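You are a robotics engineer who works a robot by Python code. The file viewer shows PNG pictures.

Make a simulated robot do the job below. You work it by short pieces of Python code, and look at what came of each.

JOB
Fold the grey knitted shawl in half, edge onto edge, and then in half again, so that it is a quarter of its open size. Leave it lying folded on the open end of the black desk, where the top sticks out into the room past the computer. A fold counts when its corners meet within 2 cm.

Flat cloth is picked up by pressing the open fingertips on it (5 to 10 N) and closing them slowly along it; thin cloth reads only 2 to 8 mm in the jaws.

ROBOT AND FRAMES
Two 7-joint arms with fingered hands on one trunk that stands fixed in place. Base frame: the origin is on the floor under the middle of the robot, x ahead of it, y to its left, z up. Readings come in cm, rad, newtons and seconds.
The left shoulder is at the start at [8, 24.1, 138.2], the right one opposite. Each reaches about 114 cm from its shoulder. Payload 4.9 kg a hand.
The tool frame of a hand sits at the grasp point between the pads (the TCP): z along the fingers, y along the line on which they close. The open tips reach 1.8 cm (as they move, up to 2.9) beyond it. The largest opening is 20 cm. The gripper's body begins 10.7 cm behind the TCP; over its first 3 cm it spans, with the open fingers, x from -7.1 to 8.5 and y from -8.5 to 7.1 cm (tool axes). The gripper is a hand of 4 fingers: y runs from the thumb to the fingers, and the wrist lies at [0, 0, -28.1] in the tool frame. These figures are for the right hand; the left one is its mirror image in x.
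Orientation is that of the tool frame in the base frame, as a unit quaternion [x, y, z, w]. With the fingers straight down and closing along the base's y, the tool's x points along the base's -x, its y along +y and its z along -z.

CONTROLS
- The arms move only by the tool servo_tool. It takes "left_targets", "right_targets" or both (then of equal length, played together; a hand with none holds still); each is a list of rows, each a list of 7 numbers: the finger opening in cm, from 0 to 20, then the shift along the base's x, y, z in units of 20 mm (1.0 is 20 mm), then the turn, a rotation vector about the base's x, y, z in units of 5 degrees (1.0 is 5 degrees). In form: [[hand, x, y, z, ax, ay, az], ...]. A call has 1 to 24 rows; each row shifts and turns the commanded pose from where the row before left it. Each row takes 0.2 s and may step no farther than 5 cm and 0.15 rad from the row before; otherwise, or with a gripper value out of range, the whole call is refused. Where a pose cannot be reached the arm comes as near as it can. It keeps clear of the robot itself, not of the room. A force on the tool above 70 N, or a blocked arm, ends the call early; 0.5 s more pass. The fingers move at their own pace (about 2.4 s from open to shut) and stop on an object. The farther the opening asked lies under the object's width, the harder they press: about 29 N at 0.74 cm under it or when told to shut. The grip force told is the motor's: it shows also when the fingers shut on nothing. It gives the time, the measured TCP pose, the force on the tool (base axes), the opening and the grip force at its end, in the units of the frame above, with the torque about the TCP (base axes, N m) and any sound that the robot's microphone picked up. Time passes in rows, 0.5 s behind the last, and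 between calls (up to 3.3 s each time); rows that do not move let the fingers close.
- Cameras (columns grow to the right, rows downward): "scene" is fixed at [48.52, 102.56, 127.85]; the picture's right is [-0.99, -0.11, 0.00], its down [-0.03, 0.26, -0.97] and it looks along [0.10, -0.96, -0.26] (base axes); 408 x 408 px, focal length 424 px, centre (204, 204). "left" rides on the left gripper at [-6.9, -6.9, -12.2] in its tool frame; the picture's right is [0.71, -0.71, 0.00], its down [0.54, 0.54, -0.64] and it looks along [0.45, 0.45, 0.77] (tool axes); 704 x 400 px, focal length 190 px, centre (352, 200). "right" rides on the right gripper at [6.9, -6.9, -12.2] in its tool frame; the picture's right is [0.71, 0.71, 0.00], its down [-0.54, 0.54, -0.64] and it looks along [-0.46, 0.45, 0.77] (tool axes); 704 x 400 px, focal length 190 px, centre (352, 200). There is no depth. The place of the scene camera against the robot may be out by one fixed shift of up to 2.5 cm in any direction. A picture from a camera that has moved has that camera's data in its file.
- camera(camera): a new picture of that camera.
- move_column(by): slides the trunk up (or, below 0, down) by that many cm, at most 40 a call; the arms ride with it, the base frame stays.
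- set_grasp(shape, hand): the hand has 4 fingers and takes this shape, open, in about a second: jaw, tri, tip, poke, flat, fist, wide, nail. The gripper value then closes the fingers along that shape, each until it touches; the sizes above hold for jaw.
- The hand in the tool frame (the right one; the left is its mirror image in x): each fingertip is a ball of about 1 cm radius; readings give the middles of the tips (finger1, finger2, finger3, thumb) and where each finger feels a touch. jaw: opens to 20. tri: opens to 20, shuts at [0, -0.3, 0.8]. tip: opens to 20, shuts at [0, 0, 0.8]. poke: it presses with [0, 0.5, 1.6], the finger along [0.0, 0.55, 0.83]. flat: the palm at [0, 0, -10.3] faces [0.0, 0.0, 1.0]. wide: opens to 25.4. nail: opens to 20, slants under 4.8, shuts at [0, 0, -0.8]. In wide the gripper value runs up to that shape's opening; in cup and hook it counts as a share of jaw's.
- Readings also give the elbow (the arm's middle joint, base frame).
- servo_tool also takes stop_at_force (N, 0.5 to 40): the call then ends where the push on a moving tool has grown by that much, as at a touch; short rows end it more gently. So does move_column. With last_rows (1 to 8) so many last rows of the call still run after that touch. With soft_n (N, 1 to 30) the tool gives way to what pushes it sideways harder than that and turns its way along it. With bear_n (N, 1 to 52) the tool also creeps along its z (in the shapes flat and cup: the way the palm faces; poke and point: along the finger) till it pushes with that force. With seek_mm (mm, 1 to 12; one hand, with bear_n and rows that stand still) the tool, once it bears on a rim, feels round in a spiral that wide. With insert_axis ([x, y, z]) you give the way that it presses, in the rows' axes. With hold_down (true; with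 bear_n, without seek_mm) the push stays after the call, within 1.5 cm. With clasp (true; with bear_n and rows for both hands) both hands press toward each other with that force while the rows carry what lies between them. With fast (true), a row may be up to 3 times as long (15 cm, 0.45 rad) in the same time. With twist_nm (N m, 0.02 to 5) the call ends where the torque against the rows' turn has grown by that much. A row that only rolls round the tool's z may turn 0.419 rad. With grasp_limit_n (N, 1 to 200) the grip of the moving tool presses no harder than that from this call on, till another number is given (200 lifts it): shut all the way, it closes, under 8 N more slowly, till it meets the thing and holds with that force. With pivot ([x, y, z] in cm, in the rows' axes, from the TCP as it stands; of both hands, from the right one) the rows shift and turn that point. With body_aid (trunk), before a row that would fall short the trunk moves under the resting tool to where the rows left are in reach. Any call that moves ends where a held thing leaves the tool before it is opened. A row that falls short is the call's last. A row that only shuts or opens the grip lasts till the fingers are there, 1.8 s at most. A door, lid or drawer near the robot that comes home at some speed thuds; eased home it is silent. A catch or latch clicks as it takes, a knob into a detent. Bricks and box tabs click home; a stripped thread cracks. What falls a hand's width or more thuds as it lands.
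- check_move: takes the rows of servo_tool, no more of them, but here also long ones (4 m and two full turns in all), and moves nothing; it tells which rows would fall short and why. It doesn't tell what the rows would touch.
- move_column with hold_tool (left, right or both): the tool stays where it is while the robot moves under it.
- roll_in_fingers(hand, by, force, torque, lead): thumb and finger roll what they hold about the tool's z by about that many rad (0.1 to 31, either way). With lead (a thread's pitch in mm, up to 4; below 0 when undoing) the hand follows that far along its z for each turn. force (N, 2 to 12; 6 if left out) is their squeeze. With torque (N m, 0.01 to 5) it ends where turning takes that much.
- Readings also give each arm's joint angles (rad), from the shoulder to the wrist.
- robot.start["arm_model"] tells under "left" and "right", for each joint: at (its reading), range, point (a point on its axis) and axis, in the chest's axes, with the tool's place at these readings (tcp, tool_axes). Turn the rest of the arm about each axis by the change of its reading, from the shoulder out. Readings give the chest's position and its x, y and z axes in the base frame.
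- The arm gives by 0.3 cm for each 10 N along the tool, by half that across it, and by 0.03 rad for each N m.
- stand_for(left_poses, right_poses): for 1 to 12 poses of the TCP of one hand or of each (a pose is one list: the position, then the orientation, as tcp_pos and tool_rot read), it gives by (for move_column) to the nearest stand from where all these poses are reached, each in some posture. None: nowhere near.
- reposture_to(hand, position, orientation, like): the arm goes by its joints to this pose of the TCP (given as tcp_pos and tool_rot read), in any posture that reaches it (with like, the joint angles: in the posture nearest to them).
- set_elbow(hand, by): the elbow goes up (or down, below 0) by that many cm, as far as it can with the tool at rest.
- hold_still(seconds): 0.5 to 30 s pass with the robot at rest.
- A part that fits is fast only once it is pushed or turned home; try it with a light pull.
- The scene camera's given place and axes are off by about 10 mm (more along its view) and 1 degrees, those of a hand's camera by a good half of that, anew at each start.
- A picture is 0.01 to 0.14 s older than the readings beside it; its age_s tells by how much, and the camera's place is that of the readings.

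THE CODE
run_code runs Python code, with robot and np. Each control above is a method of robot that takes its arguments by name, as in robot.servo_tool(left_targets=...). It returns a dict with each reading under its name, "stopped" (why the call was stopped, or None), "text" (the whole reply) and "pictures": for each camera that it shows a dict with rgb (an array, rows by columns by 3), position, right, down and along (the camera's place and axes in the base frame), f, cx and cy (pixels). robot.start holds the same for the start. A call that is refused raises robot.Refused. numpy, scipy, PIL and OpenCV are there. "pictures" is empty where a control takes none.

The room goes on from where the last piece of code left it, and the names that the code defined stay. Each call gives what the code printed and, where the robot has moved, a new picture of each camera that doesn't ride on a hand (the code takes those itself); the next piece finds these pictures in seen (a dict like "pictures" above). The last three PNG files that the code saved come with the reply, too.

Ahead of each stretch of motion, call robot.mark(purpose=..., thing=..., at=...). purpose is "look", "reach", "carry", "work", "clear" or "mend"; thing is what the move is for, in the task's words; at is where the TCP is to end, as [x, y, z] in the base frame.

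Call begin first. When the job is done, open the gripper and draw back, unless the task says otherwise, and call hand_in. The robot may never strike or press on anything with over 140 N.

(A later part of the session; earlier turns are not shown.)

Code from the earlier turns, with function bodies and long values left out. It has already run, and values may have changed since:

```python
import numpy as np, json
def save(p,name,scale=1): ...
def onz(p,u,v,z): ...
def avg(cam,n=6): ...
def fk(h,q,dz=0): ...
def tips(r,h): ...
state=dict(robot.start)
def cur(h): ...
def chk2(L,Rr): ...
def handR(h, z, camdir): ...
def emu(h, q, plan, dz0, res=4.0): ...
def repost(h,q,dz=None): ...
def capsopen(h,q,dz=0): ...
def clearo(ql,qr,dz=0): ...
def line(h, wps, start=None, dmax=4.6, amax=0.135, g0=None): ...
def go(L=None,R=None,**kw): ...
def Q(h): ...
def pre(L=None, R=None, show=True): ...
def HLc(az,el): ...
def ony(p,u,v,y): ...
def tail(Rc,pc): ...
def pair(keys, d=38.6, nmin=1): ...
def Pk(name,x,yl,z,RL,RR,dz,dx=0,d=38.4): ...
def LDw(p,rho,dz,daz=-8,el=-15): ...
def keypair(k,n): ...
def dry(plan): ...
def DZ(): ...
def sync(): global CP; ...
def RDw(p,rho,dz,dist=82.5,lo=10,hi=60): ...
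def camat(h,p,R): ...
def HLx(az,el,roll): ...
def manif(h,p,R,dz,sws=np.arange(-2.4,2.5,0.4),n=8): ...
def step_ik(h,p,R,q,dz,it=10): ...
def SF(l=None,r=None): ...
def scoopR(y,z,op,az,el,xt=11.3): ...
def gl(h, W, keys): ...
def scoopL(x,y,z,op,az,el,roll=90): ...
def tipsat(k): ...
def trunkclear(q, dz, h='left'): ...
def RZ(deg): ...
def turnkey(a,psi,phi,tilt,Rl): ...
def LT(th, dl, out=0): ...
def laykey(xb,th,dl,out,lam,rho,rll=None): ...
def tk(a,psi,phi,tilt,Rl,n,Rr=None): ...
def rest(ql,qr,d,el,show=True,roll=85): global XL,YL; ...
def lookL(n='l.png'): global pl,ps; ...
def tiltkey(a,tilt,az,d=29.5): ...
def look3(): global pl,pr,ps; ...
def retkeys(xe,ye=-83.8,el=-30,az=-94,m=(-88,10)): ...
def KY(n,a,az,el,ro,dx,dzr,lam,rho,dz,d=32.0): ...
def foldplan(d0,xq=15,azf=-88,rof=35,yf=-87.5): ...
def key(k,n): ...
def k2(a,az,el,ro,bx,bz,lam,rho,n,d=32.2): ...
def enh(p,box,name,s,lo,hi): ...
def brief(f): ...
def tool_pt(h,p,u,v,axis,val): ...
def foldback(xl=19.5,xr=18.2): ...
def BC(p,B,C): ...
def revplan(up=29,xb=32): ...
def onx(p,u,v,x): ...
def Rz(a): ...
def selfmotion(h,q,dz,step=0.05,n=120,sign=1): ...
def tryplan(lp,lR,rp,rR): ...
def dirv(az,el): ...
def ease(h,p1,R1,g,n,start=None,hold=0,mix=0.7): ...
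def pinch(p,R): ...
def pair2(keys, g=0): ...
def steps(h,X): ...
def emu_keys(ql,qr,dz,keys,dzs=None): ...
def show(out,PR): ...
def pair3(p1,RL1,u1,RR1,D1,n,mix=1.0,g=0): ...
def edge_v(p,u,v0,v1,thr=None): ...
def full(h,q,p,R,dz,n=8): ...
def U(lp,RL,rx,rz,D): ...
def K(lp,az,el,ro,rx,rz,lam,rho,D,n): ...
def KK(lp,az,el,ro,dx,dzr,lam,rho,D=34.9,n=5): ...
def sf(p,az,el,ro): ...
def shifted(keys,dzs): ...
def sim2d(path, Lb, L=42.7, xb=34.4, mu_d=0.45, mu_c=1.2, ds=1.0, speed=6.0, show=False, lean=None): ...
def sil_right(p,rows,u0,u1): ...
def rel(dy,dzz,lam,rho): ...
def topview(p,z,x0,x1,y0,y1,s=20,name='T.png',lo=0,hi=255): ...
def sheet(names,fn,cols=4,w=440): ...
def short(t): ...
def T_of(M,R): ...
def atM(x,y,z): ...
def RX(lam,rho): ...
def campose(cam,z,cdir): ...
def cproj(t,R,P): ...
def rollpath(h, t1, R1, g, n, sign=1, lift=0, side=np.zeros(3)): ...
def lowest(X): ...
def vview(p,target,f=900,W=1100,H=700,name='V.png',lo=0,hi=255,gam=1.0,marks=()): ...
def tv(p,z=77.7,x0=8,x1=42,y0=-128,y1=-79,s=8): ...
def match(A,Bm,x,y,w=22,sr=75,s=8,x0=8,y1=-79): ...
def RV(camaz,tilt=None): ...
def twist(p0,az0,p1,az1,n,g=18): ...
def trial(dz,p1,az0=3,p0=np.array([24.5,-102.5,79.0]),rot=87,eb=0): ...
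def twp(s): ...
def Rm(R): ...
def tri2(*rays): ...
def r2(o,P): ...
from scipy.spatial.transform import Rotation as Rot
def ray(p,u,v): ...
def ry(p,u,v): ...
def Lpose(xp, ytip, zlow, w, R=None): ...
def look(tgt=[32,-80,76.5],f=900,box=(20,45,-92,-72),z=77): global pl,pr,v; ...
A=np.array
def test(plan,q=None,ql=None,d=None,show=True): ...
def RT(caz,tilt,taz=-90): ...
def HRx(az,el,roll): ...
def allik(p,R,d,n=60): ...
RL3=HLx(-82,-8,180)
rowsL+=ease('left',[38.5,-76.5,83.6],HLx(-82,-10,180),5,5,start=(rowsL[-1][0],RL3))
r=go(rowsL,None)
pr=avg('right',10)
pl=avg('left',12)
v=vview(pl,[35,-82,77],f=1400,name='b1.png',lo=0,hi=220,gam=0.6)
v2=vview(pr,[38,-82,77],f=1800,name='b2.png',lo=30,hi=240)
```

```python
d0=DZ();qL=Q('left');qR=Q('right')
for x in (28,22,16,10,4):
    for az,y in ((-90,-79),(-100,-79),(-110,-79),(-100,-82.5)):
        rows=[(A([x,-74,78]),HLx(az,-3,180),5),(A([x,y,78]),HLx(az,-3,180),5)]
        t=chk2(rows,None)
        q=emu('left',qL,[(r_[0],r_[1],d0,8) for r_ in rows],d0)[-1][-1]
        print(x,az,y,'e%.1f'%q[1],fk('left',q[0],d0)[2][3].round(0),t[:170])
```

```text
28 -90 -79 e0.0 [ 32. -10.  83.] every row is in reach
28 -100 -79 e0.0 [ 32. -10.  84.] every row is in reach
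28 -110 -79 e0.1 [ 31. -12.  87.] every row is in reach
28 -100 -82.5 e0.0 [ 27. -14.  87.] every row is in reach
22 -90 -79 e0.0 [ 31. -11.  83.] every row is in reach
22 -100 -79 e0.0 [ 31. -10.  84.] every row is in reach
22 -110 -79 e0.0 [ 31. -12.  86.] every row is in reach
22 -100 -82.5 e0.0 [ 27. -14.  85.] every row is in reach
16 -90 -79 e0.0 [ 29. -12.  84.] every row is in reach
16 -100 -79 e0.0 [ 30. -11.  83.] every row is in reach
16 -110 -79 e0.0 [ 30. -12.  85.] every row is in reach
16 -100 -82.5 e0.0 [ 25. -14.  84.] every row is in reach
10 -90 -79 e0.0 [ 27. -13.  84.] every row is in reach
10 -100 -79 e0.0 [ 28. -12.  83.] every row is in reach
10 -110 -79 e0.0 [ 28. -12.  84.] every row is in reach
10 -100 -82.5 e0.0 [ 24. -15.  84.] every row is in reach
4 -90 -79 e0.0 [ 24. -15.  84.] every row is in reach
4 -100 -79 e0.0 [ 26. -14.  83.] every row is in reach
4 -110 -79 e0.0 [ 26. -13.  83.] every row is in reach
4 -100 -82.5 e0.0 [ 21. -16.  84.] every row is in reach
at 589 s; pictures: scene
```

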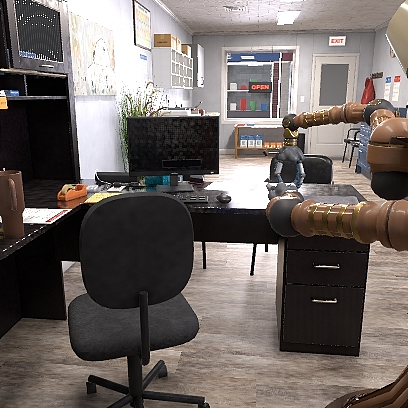

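```python
qL3=emu('left',qL,[([6,-74,78],HLx(-100,-3,180),d0,10),([3.5,-82,78.5],HLx(-100,-3,180),d0,5)],d0)[-1][-1][0]
for tilt,taz in [(25,180),(35,180),(45,180),(35,160),(45,160),(35,200),(45,200)]:
    print(tilt,taz)
    R_=handR('right',dirv(taz,-90+tilt),dirv(-90,0))
    test([([25,-94,88],R_,12),([5,-90,86],R_,8),([5,-90,81],R_,2),([4,-103,81],R_,5)],ql=qL3)
```

```text
25 180
[ 25 -94  88] e3.5 [ 1.46  2.13 -2.54  1.    2.31 -1.59  2.97] (0.03, 2) [ 15. -64. 122.] (np.float64(8.7), 'fo', 'sh')
[  5 -90  86] e6.3 [ 1.84  2.13 -2.34  1.25  2.1  -1.56  2.97] (0.03, 2) [  0. -63. 123.] (np.float64(7.9), 'fing', 'fing')
[  5 -90  81] e5.9 [ 1.84  2.13 -2.43  1.33  2.14 -1.41  2.97] (0.03, 2) [  0. -63. 123.] (np.float64(5.3), 'fing', 'fing')
[   4 -103   81] e3.8 [ 1.77  2.04 -2.48  1.03  2.1  -1.39  2.88] (0.03, 2) [  2. -66. 119.] (np.float64(6.7), 'fing', 'fing')
35 180
[ 25 -94  88] e4.4 [ 1.43  2.13 -2.54  1.02  2.2  -1.66  2.97] (0.03, 2) [ 16. -64. 122.] (np.float64(8.7), 'fo', 'sh')
[  5 -90  86] e6.0 [ 1.84  2.13 -2.32  1.29  1.99 -1.62  2.97] (0.03, 2) [  1. -63. 123.] (np.float64(7.7), 'fing', 'fing')
[  5 -90  81] e6.1 [ 1.84  2.13 -2.4   1.35  2.03 -1.48  2.97] (0.03, 2) [  0. -63. 123.] (np.float64(5.0), 'fing', 'fing')
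[   4 -103   81] e4.5 [ 1.69  2.01 -2.54  1.01  1.99 -1.47  2.94] (0.03, 2) [  6. -67. 117.] (np.float64(6.9), 'fing', 'fing')
45 180
[ 25 -94  88] e4.0 [ 1.3   1.96 -2.54  0.75  1.99 -1.89  2.97] (0.03, 2) [ 22. -65. 115.] (np.float64(8.7), 'fo', 'sh')
[  5 -90  86] e6.6 [ 1.69  2.13 -2.5   1.24  1.98 -1.66  2.97] (0.03, 2) [  6. -64. 123.] (np.float64(8.0), 'fing', 'fing')
[  5 -90  81] e7.0 [ 1.71  2.13 -2.54  1.32  2.01 -1.55  2.97] (0.03, 2) [  5. -64. 122.] (np.float64(5.6), 'fing', 'fing')
[   4 -103   81] e5.9 [ 1.62  1.95 -2.54  0.95  1.85 -1.58  2.97] (0.03, 2) [  8. -68. 115.] (np.float64(7.0), 'fing', 'fing')
35 160
[ 25 -94  88] e1.4 [ 1.37  1.98 -2.54  0.72  2.23 -1.89  2.97] (0.03, 3) [ 19. -66. 116.] (np.float64(8.7), 'fo', 'sh')
[  5 -90  86] e2.7 [ 1.79  2.13 -2.41  1.22  2.13 -1.68  2.97] (0.03, 2) [  2. -64. 123.] (np.float64(6.2), 'fing', 'fing')
[  5 -90  81] e2.6 [ 1.75  2.13 -2.54  1.27  2.2  -1.54  2.97] (0.03, 2) [  3. -64. 122.] (np.float64(3.6), 'fing', 'fing')
[   4 -103   81] e1.5 [ 1.6   1.84 -2.54  0.6   2.06 -1.73  2.74] (0.03, 3) [  9. -69. 110.] (np.float64(5.4), 'fing', 'fing')
45 160
[ 25 -94  88] e1.7 [ 1.32  1.91 -2.54  0.65  2.1  -1.98  2.97] (0.03, 3) [ 21. -66. 113.] (np.float64(8.7), 'fo', 'sh')
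[  5 -90  86] e3.1 [ 1.69  2.12 -2.54  1.18  2.12 -1.75  2.97] (0.03, 3) [  6. -65. 122.] (np.float64(6.4), 'fing', 'fing')
[  5 -90  81] e4.1 [ 1.68  2.04 -2.54  1.14  2.09 -1.73  2.97] (0.03, 3) [  6. -66. 118.] (np.float64(4.6), 'fing', 'fing')
[   4 -103   81] e2.7 [ 1.47  1.66 -2.54  0.25  1.87 -1.89  2.62] (0.03, 3) [ 15. -69. 102.] (np.float64(6.3), 'fing', 'fing')
35 200
[ 25 -94  88] e6.7 [ 1.42  2.13 -2.54  1.03  2.13 -1.57  2.97] (0.03, 2) [ 16. -63. 122.] (np.float64(8.7), 'fo', 'sh')
[  5 -90  86] e9.5 [ 1.84  2.13 -2.3   1.32  1.91 -1.54  2.97] (0.03, 2) [  1. -63. 123.] (np.float64(8.7), 'fo', 'sh')
[  5 -90  81] e9.4 [ 1.84  2.13 -2.39  1.38  1.96 -1.39  2.97] (0.03, 2) [  0. -63. 123.] (np.float64(7.0), 'fing', 'fing')
[   4 -103   81] e7.7 [ 1.76  2.13 -2.54  1.24  1.96 -1.23  2.97] (0.03, 2) [  3. -64. 122.] (np.float64(8.5), 'fing', 'fing')
45 200
[ 25 -94  88] e7.4 [ 1.39  2.13 -2.54  1.07  2.   -1.62  2.97] (0.03, 2) [ 18. -63. 122.] (np.float64(8.7), 'fo', 'sh')
[  5 -90  86] e10.1 [ 1.84  2.13 -2.27  1.38  1.77 -1.6   2.97] (0.03, 2) [  1. -63. 123.] (np.float64(8.7), 'fo', 'sh')
[  5 -90  81] e10.4 [ 1.84  2.13 -2.36  1.43  1.82 -1.46  2.97] (0.03, 2) [  0. -63. 123.] (np.float64(7.1), 'fing', 'fing')
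[   4 -103   81] e9.2 [ 1.69  2.05 -2.54  1.15  1.81 -1.36  2.97] (0.03, 2) [  5. -66. 119.] (np.float64(8.6), 'fing', 'fing')
at 589 s; pictures: none, as the robot has not moved
```

```python
for caz in (180,):
  for tilt,taz in [(25,180),(35,180),(25,160),(35,160),(45,160),(25,140),(35,140),(30,120)]:
    print(caz,tilt,taz)
    R_=handR('right',dirv(taz,-90+tilt),dirv(taz,0))
    test([([25,-94,88],RT(90,10,180),8),([12,-92,87],R_,8),([5,-90,81],R_,4),([4,-102,81],R_,5)],ql=qL3)
```

```text
180 25 180
[ 25 -94  88] e0.0 [ 1.84  2.05 -1.95  1.27  2.04 -1.53  0.09] (0.03, 1) [  1. -65. 121.] (np.float64(8.7), 'fo', 'sh')
[ 12 -92  87] e2.3 [ 1.84  2.13 -2.18  1.34  2.   -1.58 -1.54] (0.03, 1) [  1. -63. 123.] (np.float64(8.7), 'fo', 'sh')
[  5 -90  81] e4.6 [ 1.84  2.13 -2.39  1.4   2.05 -1.42 -1.58] (0.03, 2) [  0. -63. 123.] (np.float64(4.4), 'fing', 'fing')
[   4 -102   81] e3.3 [ 1.79  2.05 -2.45  1.09  2.08 -1.39 -1.8 ] (0.03, 2) [  1. -65. 119.] (np.float64(6.0), 'fing', 'fing')
180 35 180
[ 25 -94  88] e0.0 [ 1.84  2.05 -1.95  1.27  2.04 -1.53  0.09] (0.03, 1) [  1. -65. 121.] (np.float64(8.7), 'fo', 'sh')
[ 12 -92  87] e0.0 [ 1.84  2.12 -2.14  1.41  1.87 -1.66 -1.46] (0.03, 1) [  1. -63. 123.] (np.float64(8.7), 'fo', 'sh')
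[  5 -90  81] e2.1 [ 1.84  2.13 -2.35  1.49  1.9  -1.49 -1.45] (0.03, 2) [  0. -63. 123.] (np.float64(3.0), 'fing', 'fing')
[   4 -102   81] e0.9 [ 1.75  1.99 -2.4   1.06  1.88 -1.52 -1.72] (0.03, 1) [  3. -66. 117.] (np.float64(4.6), 'fing', 'fing')
180 25 160
[ 25 -94  88] e0.0 [ 1.84  2.05 -1.95  1.27  2.04 -1.53  0.09] (0.03, 1) [  1. -65. 121.] (np.float64(8.7), 'fo', 'sh')
[ 12 -92  87] e0.3 [ 1.84  2.13 -2.22  1.27  2.12 -1.62 -1.3 ] (0.03, 1) [  1. -63. 123.] (np.float64(8.7), 'fo', 'sh')
[  5 -90  81] e2.5 [ 1.84  2.13 -2.43  1.33  2.19 -1.47 -1.37] (0.03, 2) [  0. -63. 123.] (np.float64(3.6), 'fing', 'fing')
[   4 -102   81] e1.1 [ 1.73  1.96 -2.47  0.84  2.16 -1.57 -1.61] (0.03, 1) [  4. -67. 115.] (np.float64(5.1), 'fing', 'fing')
180 35 160
[ 25 -94  88] e0.0 [ 1.84  2.05 -1.95  1.27  2.04 -1.53  0.09] (0.03, 1) [  1. -65. 121.] (np.float64(8.7), 'fo', 'sh')
[ 12 -92  87] e0.0 [ 1.83  1.97 -2.01  1.19  1.86 -1.9  -1.24] (0.03, 1) [  1. -66. 117.] (np.float64(8.7), 'fo', 'sh')
[  5 -90  81] e0.0 [ 1.84  2.11 -2.37  1.37  2.06 -1.58 -1.28] (0.03, 1) [  0. -64. 122.] (np.float64(2.3), 'fing', 'fing')
[   4 -102   81] e0.0 [ 1.65  1.86 -2.44  0.7   1.99 -1.73 -1.62] (0.06, 1) [  7. -68. 111.] (np.float64(4.5), 'fing', 'fing')
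180 45 160
[ 25 -94  88] e0.0 [ 1.84  2.05 -1.95  1.27  2.04 -1.53  0.09] (0.03, 1) [  1. -65. 121.] (np.float64(8.7), 'fo', 'sh')
[ 12 -92  87] e0.0 [ 1.7   1.97 -2.19  1.1   1.87 -1.97 -1.29] (0.03, 6) [  6. -67. 117.] (np.float64(8.7), 'fo', 'sh')
[  5 -90  81] e0.0 [ 1.84  1.96 -2.21  1.29  1.84 -1.85 -1.23] (0.03, 1) [  0. -66. 116.] (np.float64(2.4), 'fing', 'fing')
[   4 -102   81] e0.0 [ 1.57  1.73 -2.31  0.5   1.7  -1.9  -1.69] (0.06, 1) [ 11. -69. 106.] (np.float64(4.6), 'fing', 'fing')
180 25 140
[ 25 -94  88] e0.0 [ 1.84  2.05 -1.95  1.27  2.04 -1.53  0.09] (0.03, 1) [  1. -65. 121.] (np.float64(8.7), 'fo', 'sh')
[ 12 -92  87] e0.0 [ 1.84  2.07 -2.19  1.14  2.19 -1.72 -1.05] (0.03, 1) [  1. -65. 121.] (np.float64(8.7), 'fo', 'sh')
[  5 -90  81] e0.9 [ 1.84  2.13 -2.48  1.26  2.34 -1.5  -1.15] (0.03, 1) [ -0. -63. 123.] (np.float64(2.9), 'fing', 'fing')
[   4 -102   81] e0.0 [ 1.65  1.84 -2.53  0.52  2.28 -1.75 -1.45] (0.03, 3) [  7. -69. 110.] (np.float64(4.7), 'fing', 'fing')
180 35 140
[ 25 -94  88] e0.0 [ 1.84  2.05 -1.95  1.27  2.04 -1.53  0.09] (0.03, 1) [  1. -65. 121.] (np.float64(8.7), 'fo', 'sh')
[ 12 -92  87] e0.0 [ 1.77  1.93 -2.09  0.98  2.01 -1.98 -1.05] (0.03, 1) [  3. -67. 115.] (np.float64(8.7), 'fo', 'sh')
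[  5 -90  81] e0.0 [ 1.84  2.02 -2.35  1.17  2.17 -1.73 -1.09] (0.03, 1) [ -0. -65. 118.] (np.float64(2.6), 'fing', 'fing')
[   4 -102   81] e1.5 [ 1.57  1.72 -2.43  0.31  2.04 -1.93 -1.51] (0.07, 1) [ 11. -69. 105.] (np.float64(4.8), 'fing', 'fing')
180 30 120
[ 25 -94  88] e0.0 [ 1.84  2.05 -1.95  1.27  2.04 -1.53  0.09] (0.03, 1) [  1. -65. 121.] (np.float64(8.7), 'fo', 'sh')
[ 12 -92  87] e0.0 [ 1.81  1.93 -2.08  0.91  2.17 -1.95 -0.78] (0.03, 1) [  1. -67. 115.] (np.float64(8.7), 'fo', 'sh')
[  5 -90  81] e0.0 [ 1.84  2.05 -2.47  1.1   2.42 -1.67 -0.91] (0.03, 1) [ -0. -65. 119.] (np.float64(2.7), 'fing', 'fing')
[   4 -102   81] e2.7 [ 1.55  1.65 -2.53  0.07  2.28 -1.98 -1.31] (0.03, 6) [ 11. -69. 102.] (np.float64(4.9), 'fing', 'fing')
at 589 s; pictures: none, as the robot has not moved
```

```python
RI=handR('right',dirv(160,-55),dirv(160,0))
RLp=HLx(-99,-4,180)
rowsL=ease('left',[8,-73,77.5],RLp,6,22)
a=ease('right',[22,-94,88],RT(80,15,170),7,11,mix=0.0) if False else None
# one flowing path for the right hand: roll and lean together
from scipy.spatial.transform import Slerp
p0,R0_=cur('right')[:2]
rowsR=[]
for i in range(1,23):
    s=i/22; e=0.75*s+0.25*(3*s*s-2*s**3)
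    tilt=35*e; caz=160*e
    rowsR.append((p0+(A([9,-91,88])-p0)*e+A([0,-2*np.sin(np.pi*e),0]),handR('right',dirv(160,-90+tilt),dirv(caz,0)) ,7))
print(max(np.linalg.norm(Rot.from_matrix(rowsR[i+1][1]@rowsR[i][1].T).as_rotvec()) for i in range(21)))
pre(rowsL,rowsR)
```

```text
0.14147889798238775
left 22 [-0.83  1.13 -1.5   1.35 -0.35 -0.44  0.71] e0.04 (0.75, 2) [32. -9. 83.]
right 22 [ 1.84  2.1  -2.19  1.26  2.   -1.78 -1.29] e0.05 (0.03, 1) [  1. -64. 122.]
clear (np.float64(12.0), 'fing', 'fing') | every row is in reach
at 589 s; pictures: scene
```

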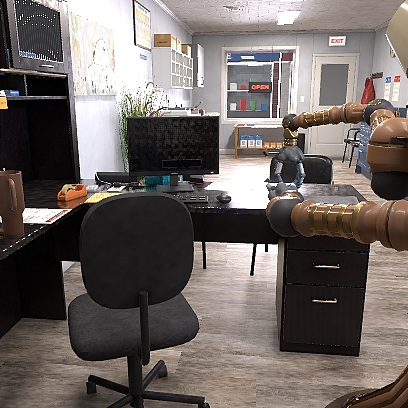

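```python
robot.mark(purpose='reach',thing='ridge corner of the grey knitted shawl',at=[8,-73,77.5])
r=go(rowsL,rowsR)
print(short(r['text'])); 
pr=avg('right',10);pl=avg('left',12);print(pl['position'],pr['position'])
save(pl,'b1.png',2)
save(pr,'b2.png',2)
topview(pr,77,-10,20,-106,-74,32,'b3.png',30,240)
```

```text
t 594.1 stopped None dz -36.3
  left [8.0, -73.09, 77.32] q [-0.84  1.09 -1.45  1.33 -0.35 -0.43  0.65] el [31.59, -8.39, 81.88] w 6.01 gf 0.0 F [-0.5, 0.3, -0.1]
  right [8.79, -90.94, 88.12] q [ 1.87  2.07 -2.11  1.28  1.95 -1.81 -1.27] el [-0.91, -63.46, 121.35] w 7.02 gf 0.1 F [-0.7, 0.6, 0.8]
   ["left joints allow a turn about the tool's z of: [5.061, -4.538]", "right joints allow a turn about the tool's z of: [4.189, -1.745]", 'stops so far: 1']
t: 594.1 left_tcp_pos: [8.0, -73.09, 77.32] left_tool_rot: [0.653, -0.33, 0.213, 0.647] left_ft_forc
[ 10.05 -60.54  68.4 ] [  7.95 -90.52 103.67]
at 594 s; pictures: scene, b1.png, b2.png, b3.png
```

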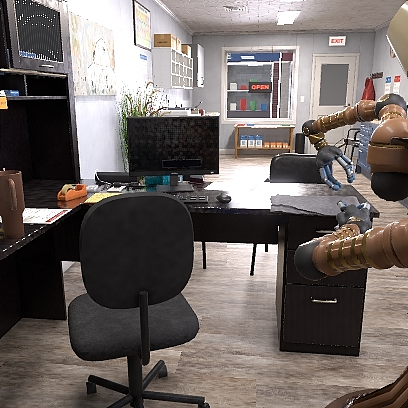

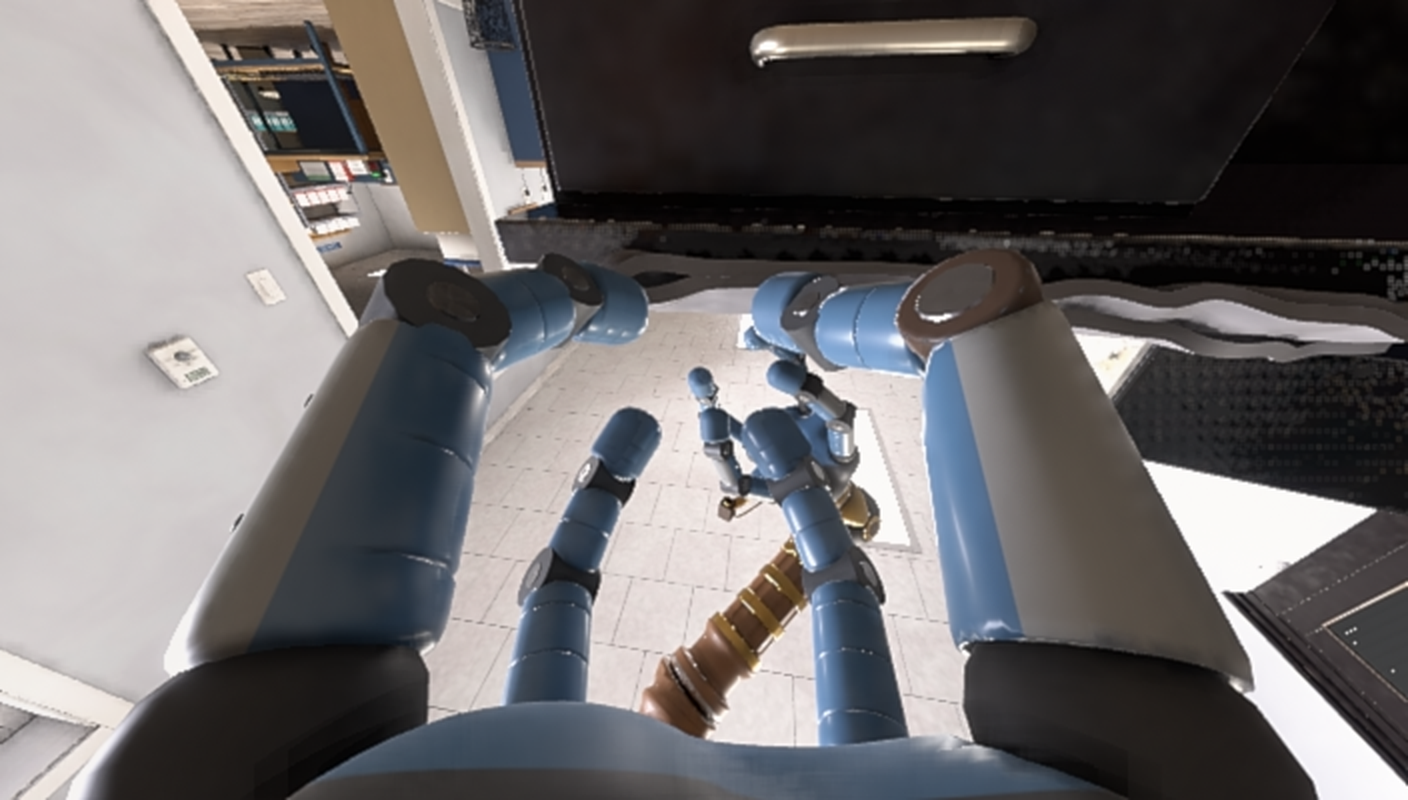

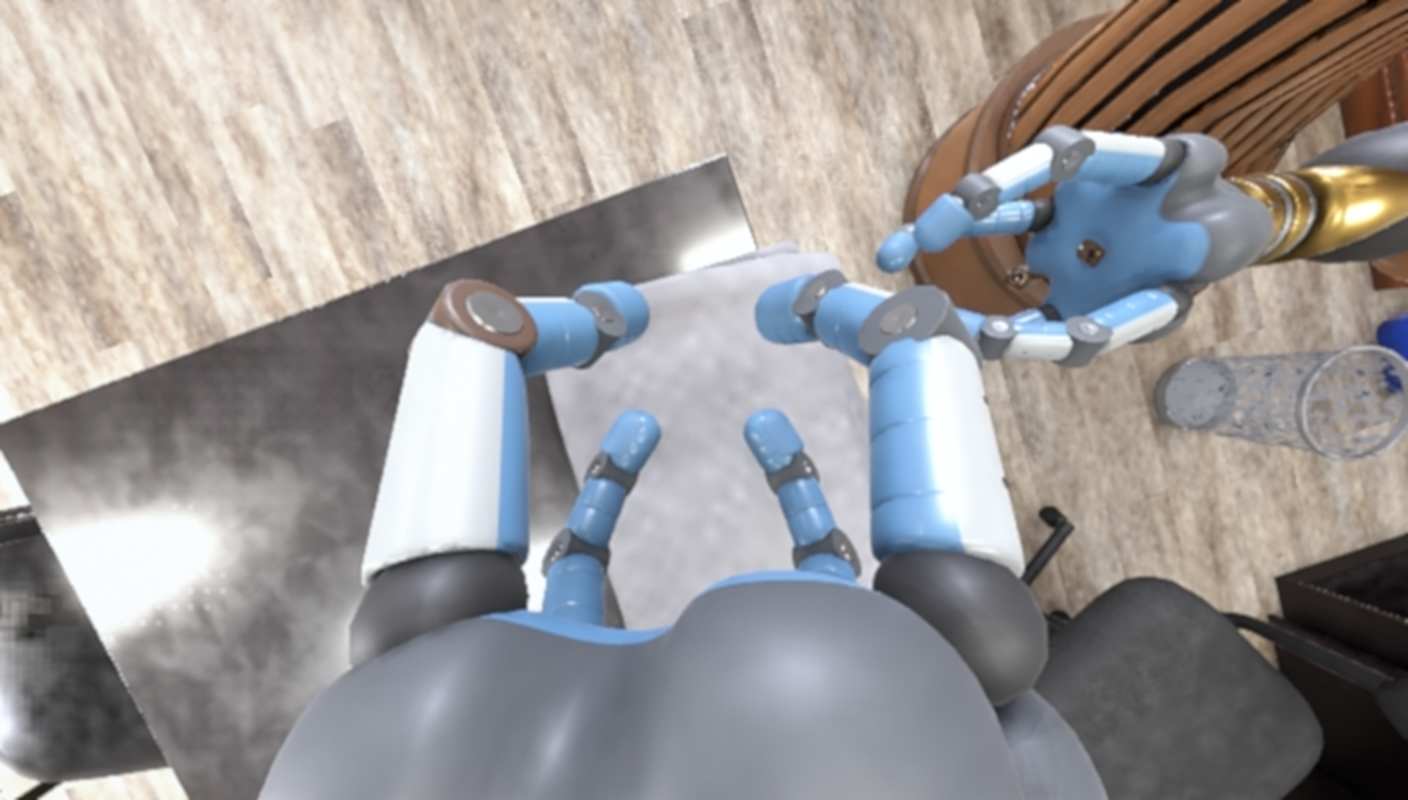

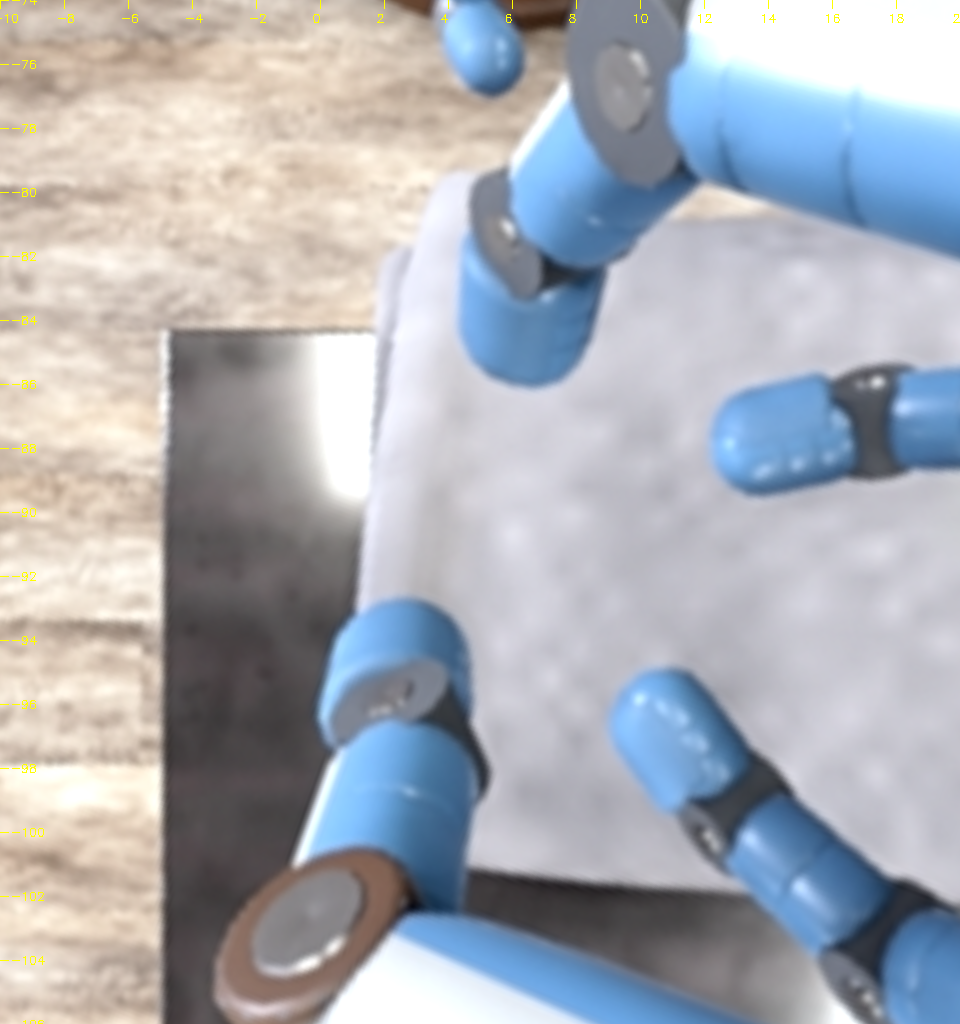

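```python
v=vview(pl,[5,-81,75.5],f=1500,name='b1.png',lo=0,hi=200,gam=0.6)
v2=vview(pr,[3,-81,76],f=1800,name='b2.png',lo=60,hi=250)
v3=vview(pl,[25,-81,76],f=900,name='b3.png',lo=0,hi=220,gam=0.7)
```

```text
at 594 s; pictures: b1.png, b2.png, b3.png
```

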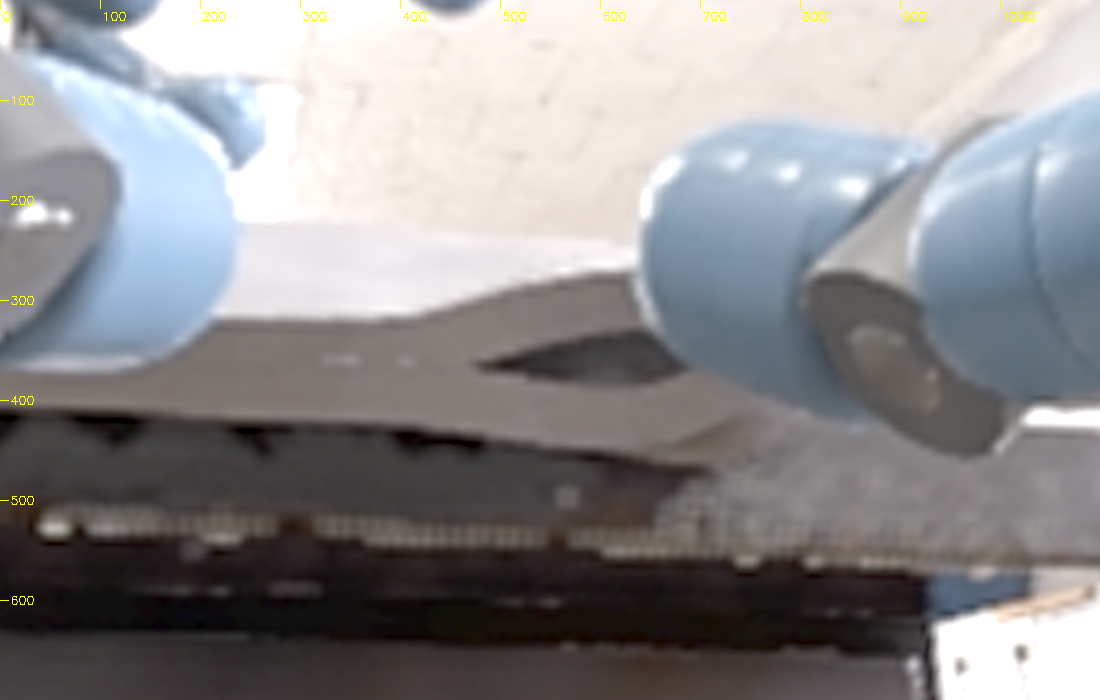

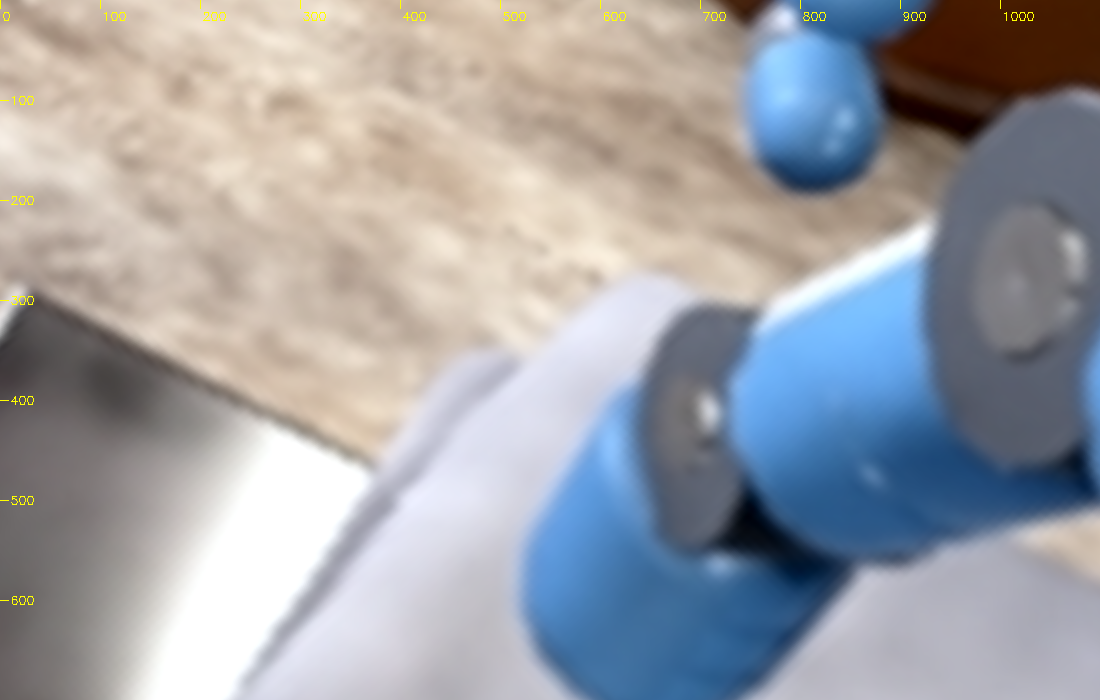

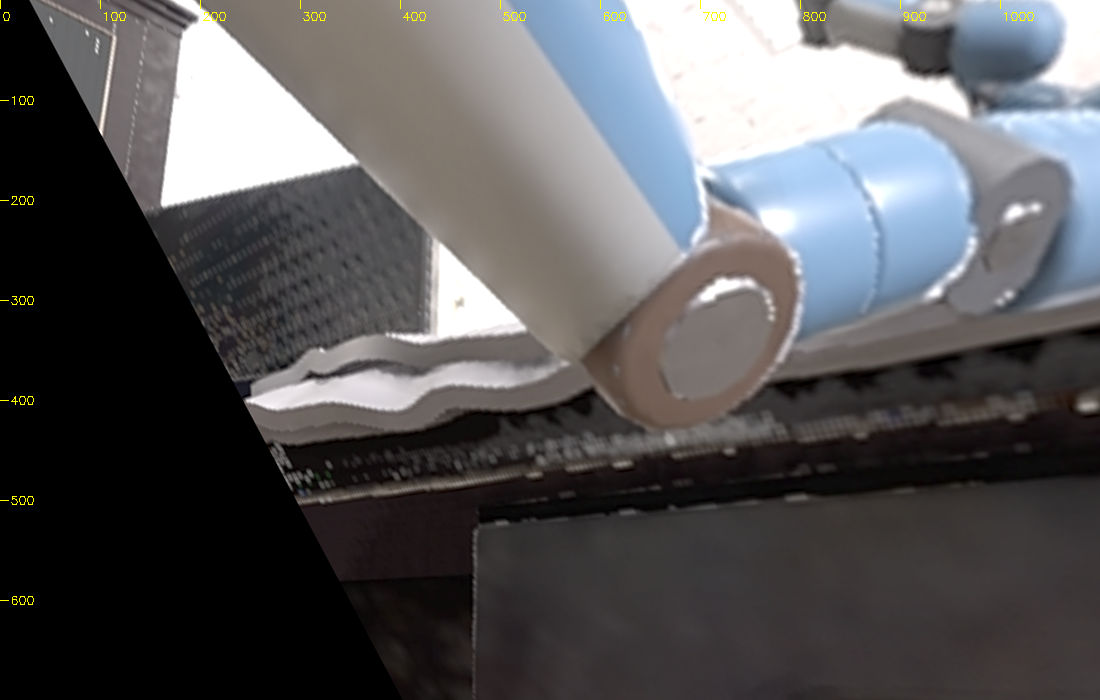

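```python
RLq=HLx(-90,0,180)
rowsL=ease('left',[7.3,-76.3,75.7],RLq,8.0,5)
rowsL+=[(A([7.2,-77.8,75.7]),RLq,8.0),(A([7.2,-79.0,75.7]),RLq,8.0),(A([7.0,-79.1,76.0]),RLq,7.4),(A([6.7,-78.95,76.5]),RLq,6.7),(A([6.4,-78.7,77.1]),RLq,6.0),(A([6.0,-78.5,77.6]),RLq,5.3),(A([5.7,-78.45,77.95]),RLq,4.6),(A([5.5,-78.7,78.1]),RLq,3.8),(A([5.5,-78.8,78.1]),RLq,0)]
rowsL+=line('left',[([5.3,-79.8,81.6],HLx(-94,-8,180),0,5)],start=(rowsL[-1][0],RLq),g0=0)
pre(rowsL,None)
robot.mark(purpose='reach',thing='upper ridge corner of the grey knitted shawl',at=[5.3,-79.8,81.6])
r=go(rowsL,None)
print(short(r['text'])); print(tips(state,'left'))
pr=avg('right',8);pl=avg('left',10);print(pl['position'])
v=vview(pl,[5,-81,77],f=800,name='b1.png',lo=0,hi=200,gam=0.6)
topview(pr,77,-10,20,-106,-74,32,'b3.png',30,240)
```

```text
left 19 [-1.04  1.24 -1.41  1.12 -0.09 -0.51  0.55] e0.05 (0.78, 1) [ 26. -15.  87.]
right 19 [ 1.87  2.07 -2.11  1.28  1.95 -1.81 -1.27] e0.00 (-0.01, 1) [ -1. -64. 121.]
clear (np.float64(6.3), 'fo', 'sh') | every row is in reach
t 598.7 stopped None dz -36.3
  left [5.35, -79.78, 81.57] q [-1.04  1.24 -1.42  1.11 -0.12 -0.49  0.58] el [25.98, -14.66, 87.93] w 2.79 gf 14.4 F [0.7, -0.2, -0.7]
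  right [8.8, -90.93, 88.13] q [ 1.87  2.07 -2.11  1.28  1.95 -1.81 -1.27] el [-0.6, -63.83, 121.27] w 7.02 gf 0.0 F [-0.2, 0.5, 0.5]
   ["left joints allow a turn about the tool's z of: [1.745, -4.189]", 'stops so far: 1']
t: 598.7 left_tcp_pos: [5.35, -79.78, 81.57] left_tool_rot: [0.684, -0.315, 0.227, 0.617] left_ft_fo
[[  4.42 -79.85  80.38]
 [  4.43 -80.11  82.59]
 [  6.32 -80.31  82.55]
 [  6.5  -80.17  80.26]]
[  6.44 -66.47  73.46]
at 599 s; pictures: scene, b1.png, b3.png
```

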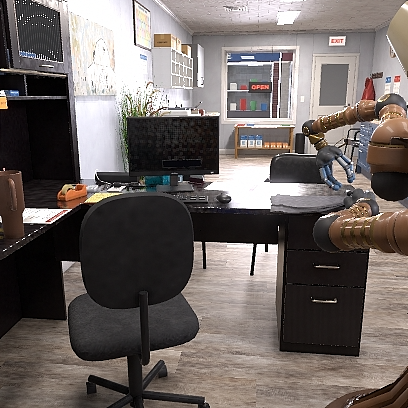

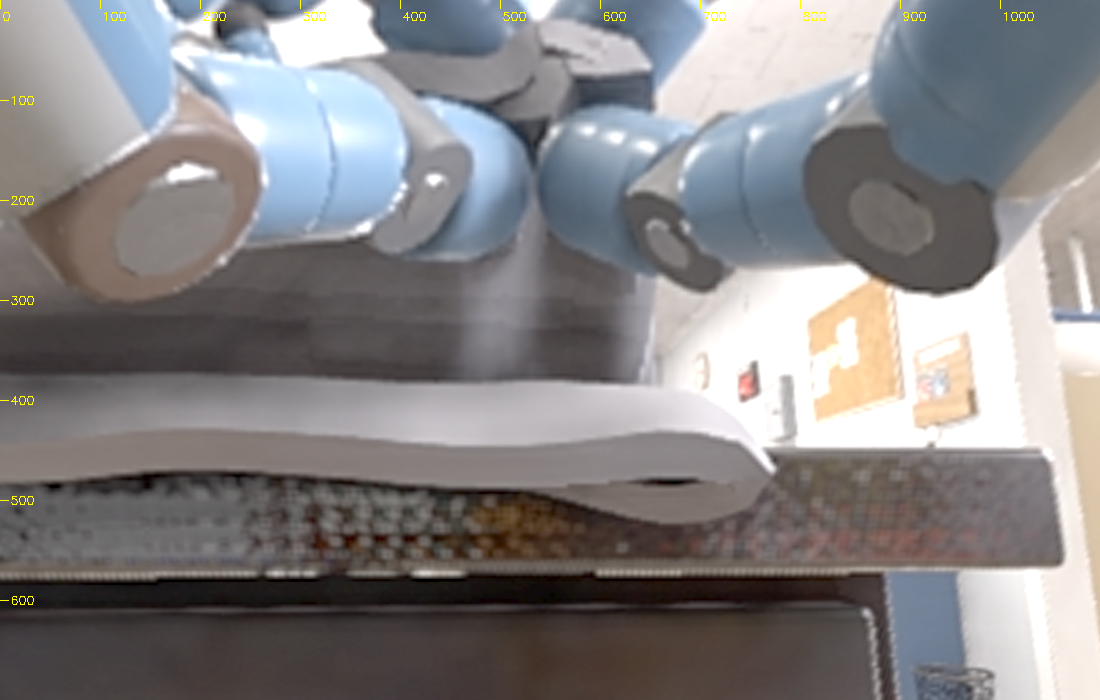

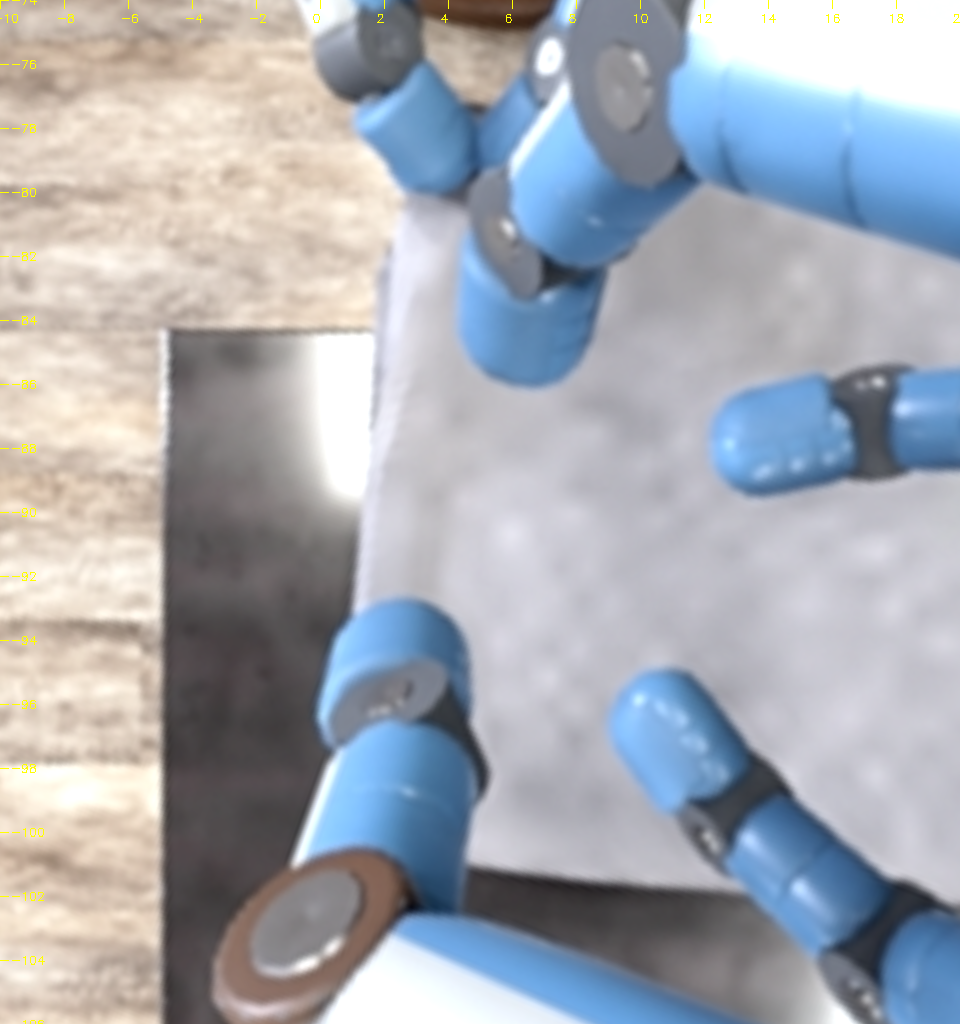

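```python
RLr=HLx(-99,-6,180)
rowsL=line('left',[([3.2,-81.2,81.8],HLx(-97,-8,180),0,5),([3.3,-82.6,80.4],RLr,0,4)],g0=0)
pre(rowsL,None)
robot.mark(purpose='mend',thing='upper ridge corner of the grey knitted shawl',at=[3.3,-82.6,79])
r=go(rowsL,None)
print(short(r['text']))
rowsL=line('left',[([3.3,-82.6,78.3],RLr,0,6)],g0=0)
r=go(rowsL,None,stop_at_force=4)
print(short(r['text'])); print(tips(state,'left'))
pr=avg('right',8);pl=avg('left',10);print(pl['position'])
v=vview(pl,[4,-82,77],f=800,name='b1.png',lo=0,hi=200,gam=0.6)
save(pr,'b2.png',2)
topview(pr,77,-10,20,-106,-74,32,'b3.png',30,240)
```

```text
left 9 [-1.13  1.22 -1.36  0.93 -0.2  -0.31  0.61] e0.05 (0.74, 1) [ 22. -16.  87.]
right 9 [ 1.87  2.07 -2.11  1.28  1.95 -1.81 -1.27] e0.00 (-0.01, 1) [ -1. -64. 121.]
clear (np.float64(5.2), 'fo', 'sh') | every row is in reach
t 601.1 stopped None dz -36.2
  left [3.07, -82.72, 80.48] q [-1.14  1.22 -1.35  0.92 -0.21 -0.31  0.6 ] el [22.17, -16.03, 87.34] w 2.33 gf 15.2 F [-0.2, 0.0, -0.5]
  right [8.78, -90.94, 88.12] q [ 1.87  2.07 -2.11  1.28  1.95 -1.81 -1.26] el [-0.6, -63.83, 121.27] w 7.02 gf 0.0 F [0.4, -0.3, 1.1]
   ["left joints allow a turn about the tool's z of: [1.222, -4.189]", 'stops so far: 1']
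t: 601.1 left_tcp_pos: [3.07, -82.72, 80.48] left_tool_rot: [0.665, -0.335, 0.208, 0.634] left_ft_fo
t 603.1 stopped stopped in row 6 (left hand): the force on the tool changed by as much as was asked; the commanded pose now lies on the row's line, as far along as the tool got dz -36.2
  left [3.38, -82.63, 78.76] q [-1.15  1.18 -1.3   0.89 -0.28 -0.27  0.61] el [21.49, -15.88, 85.55] w 2.32 gf 14.8 F [0.8, 1.1, 2.5]
  right [8.79, -90.92, 88.12] q [ 1.87  2.07 -2.11  1.28  1.95 -1.81 -1.27] el [-0.72, -63.47, 121.4] w 7.02 gf 0.1 F [-0.1, -0.3, -0.2]
   ["left joints allow a turn about the tool's z of: [1.396, -4.363]", 'stops so far: 1', "stopped in row 6 (left hand): the force on the tool changed by as much as was asked; the commanded pose now lies on the row's line, as far along as the tool got"]
t: 603.1 left_tcp_pos: [3.38, -82.63, 78.76] left_tool_rot: [0.66, -0.339, 0.207, 0.638] left_ft_for
[[  2.39 -82.79  77.47]
 [  2.41 -83.02  79.81]
 [  4.21 -83.32  79.79]
 [  4.38 -83.28  77.59]]
[  5.68 -69.56  70.26]
at 603 s; pictures: scene, b1.png, b2.png, b3.png
```

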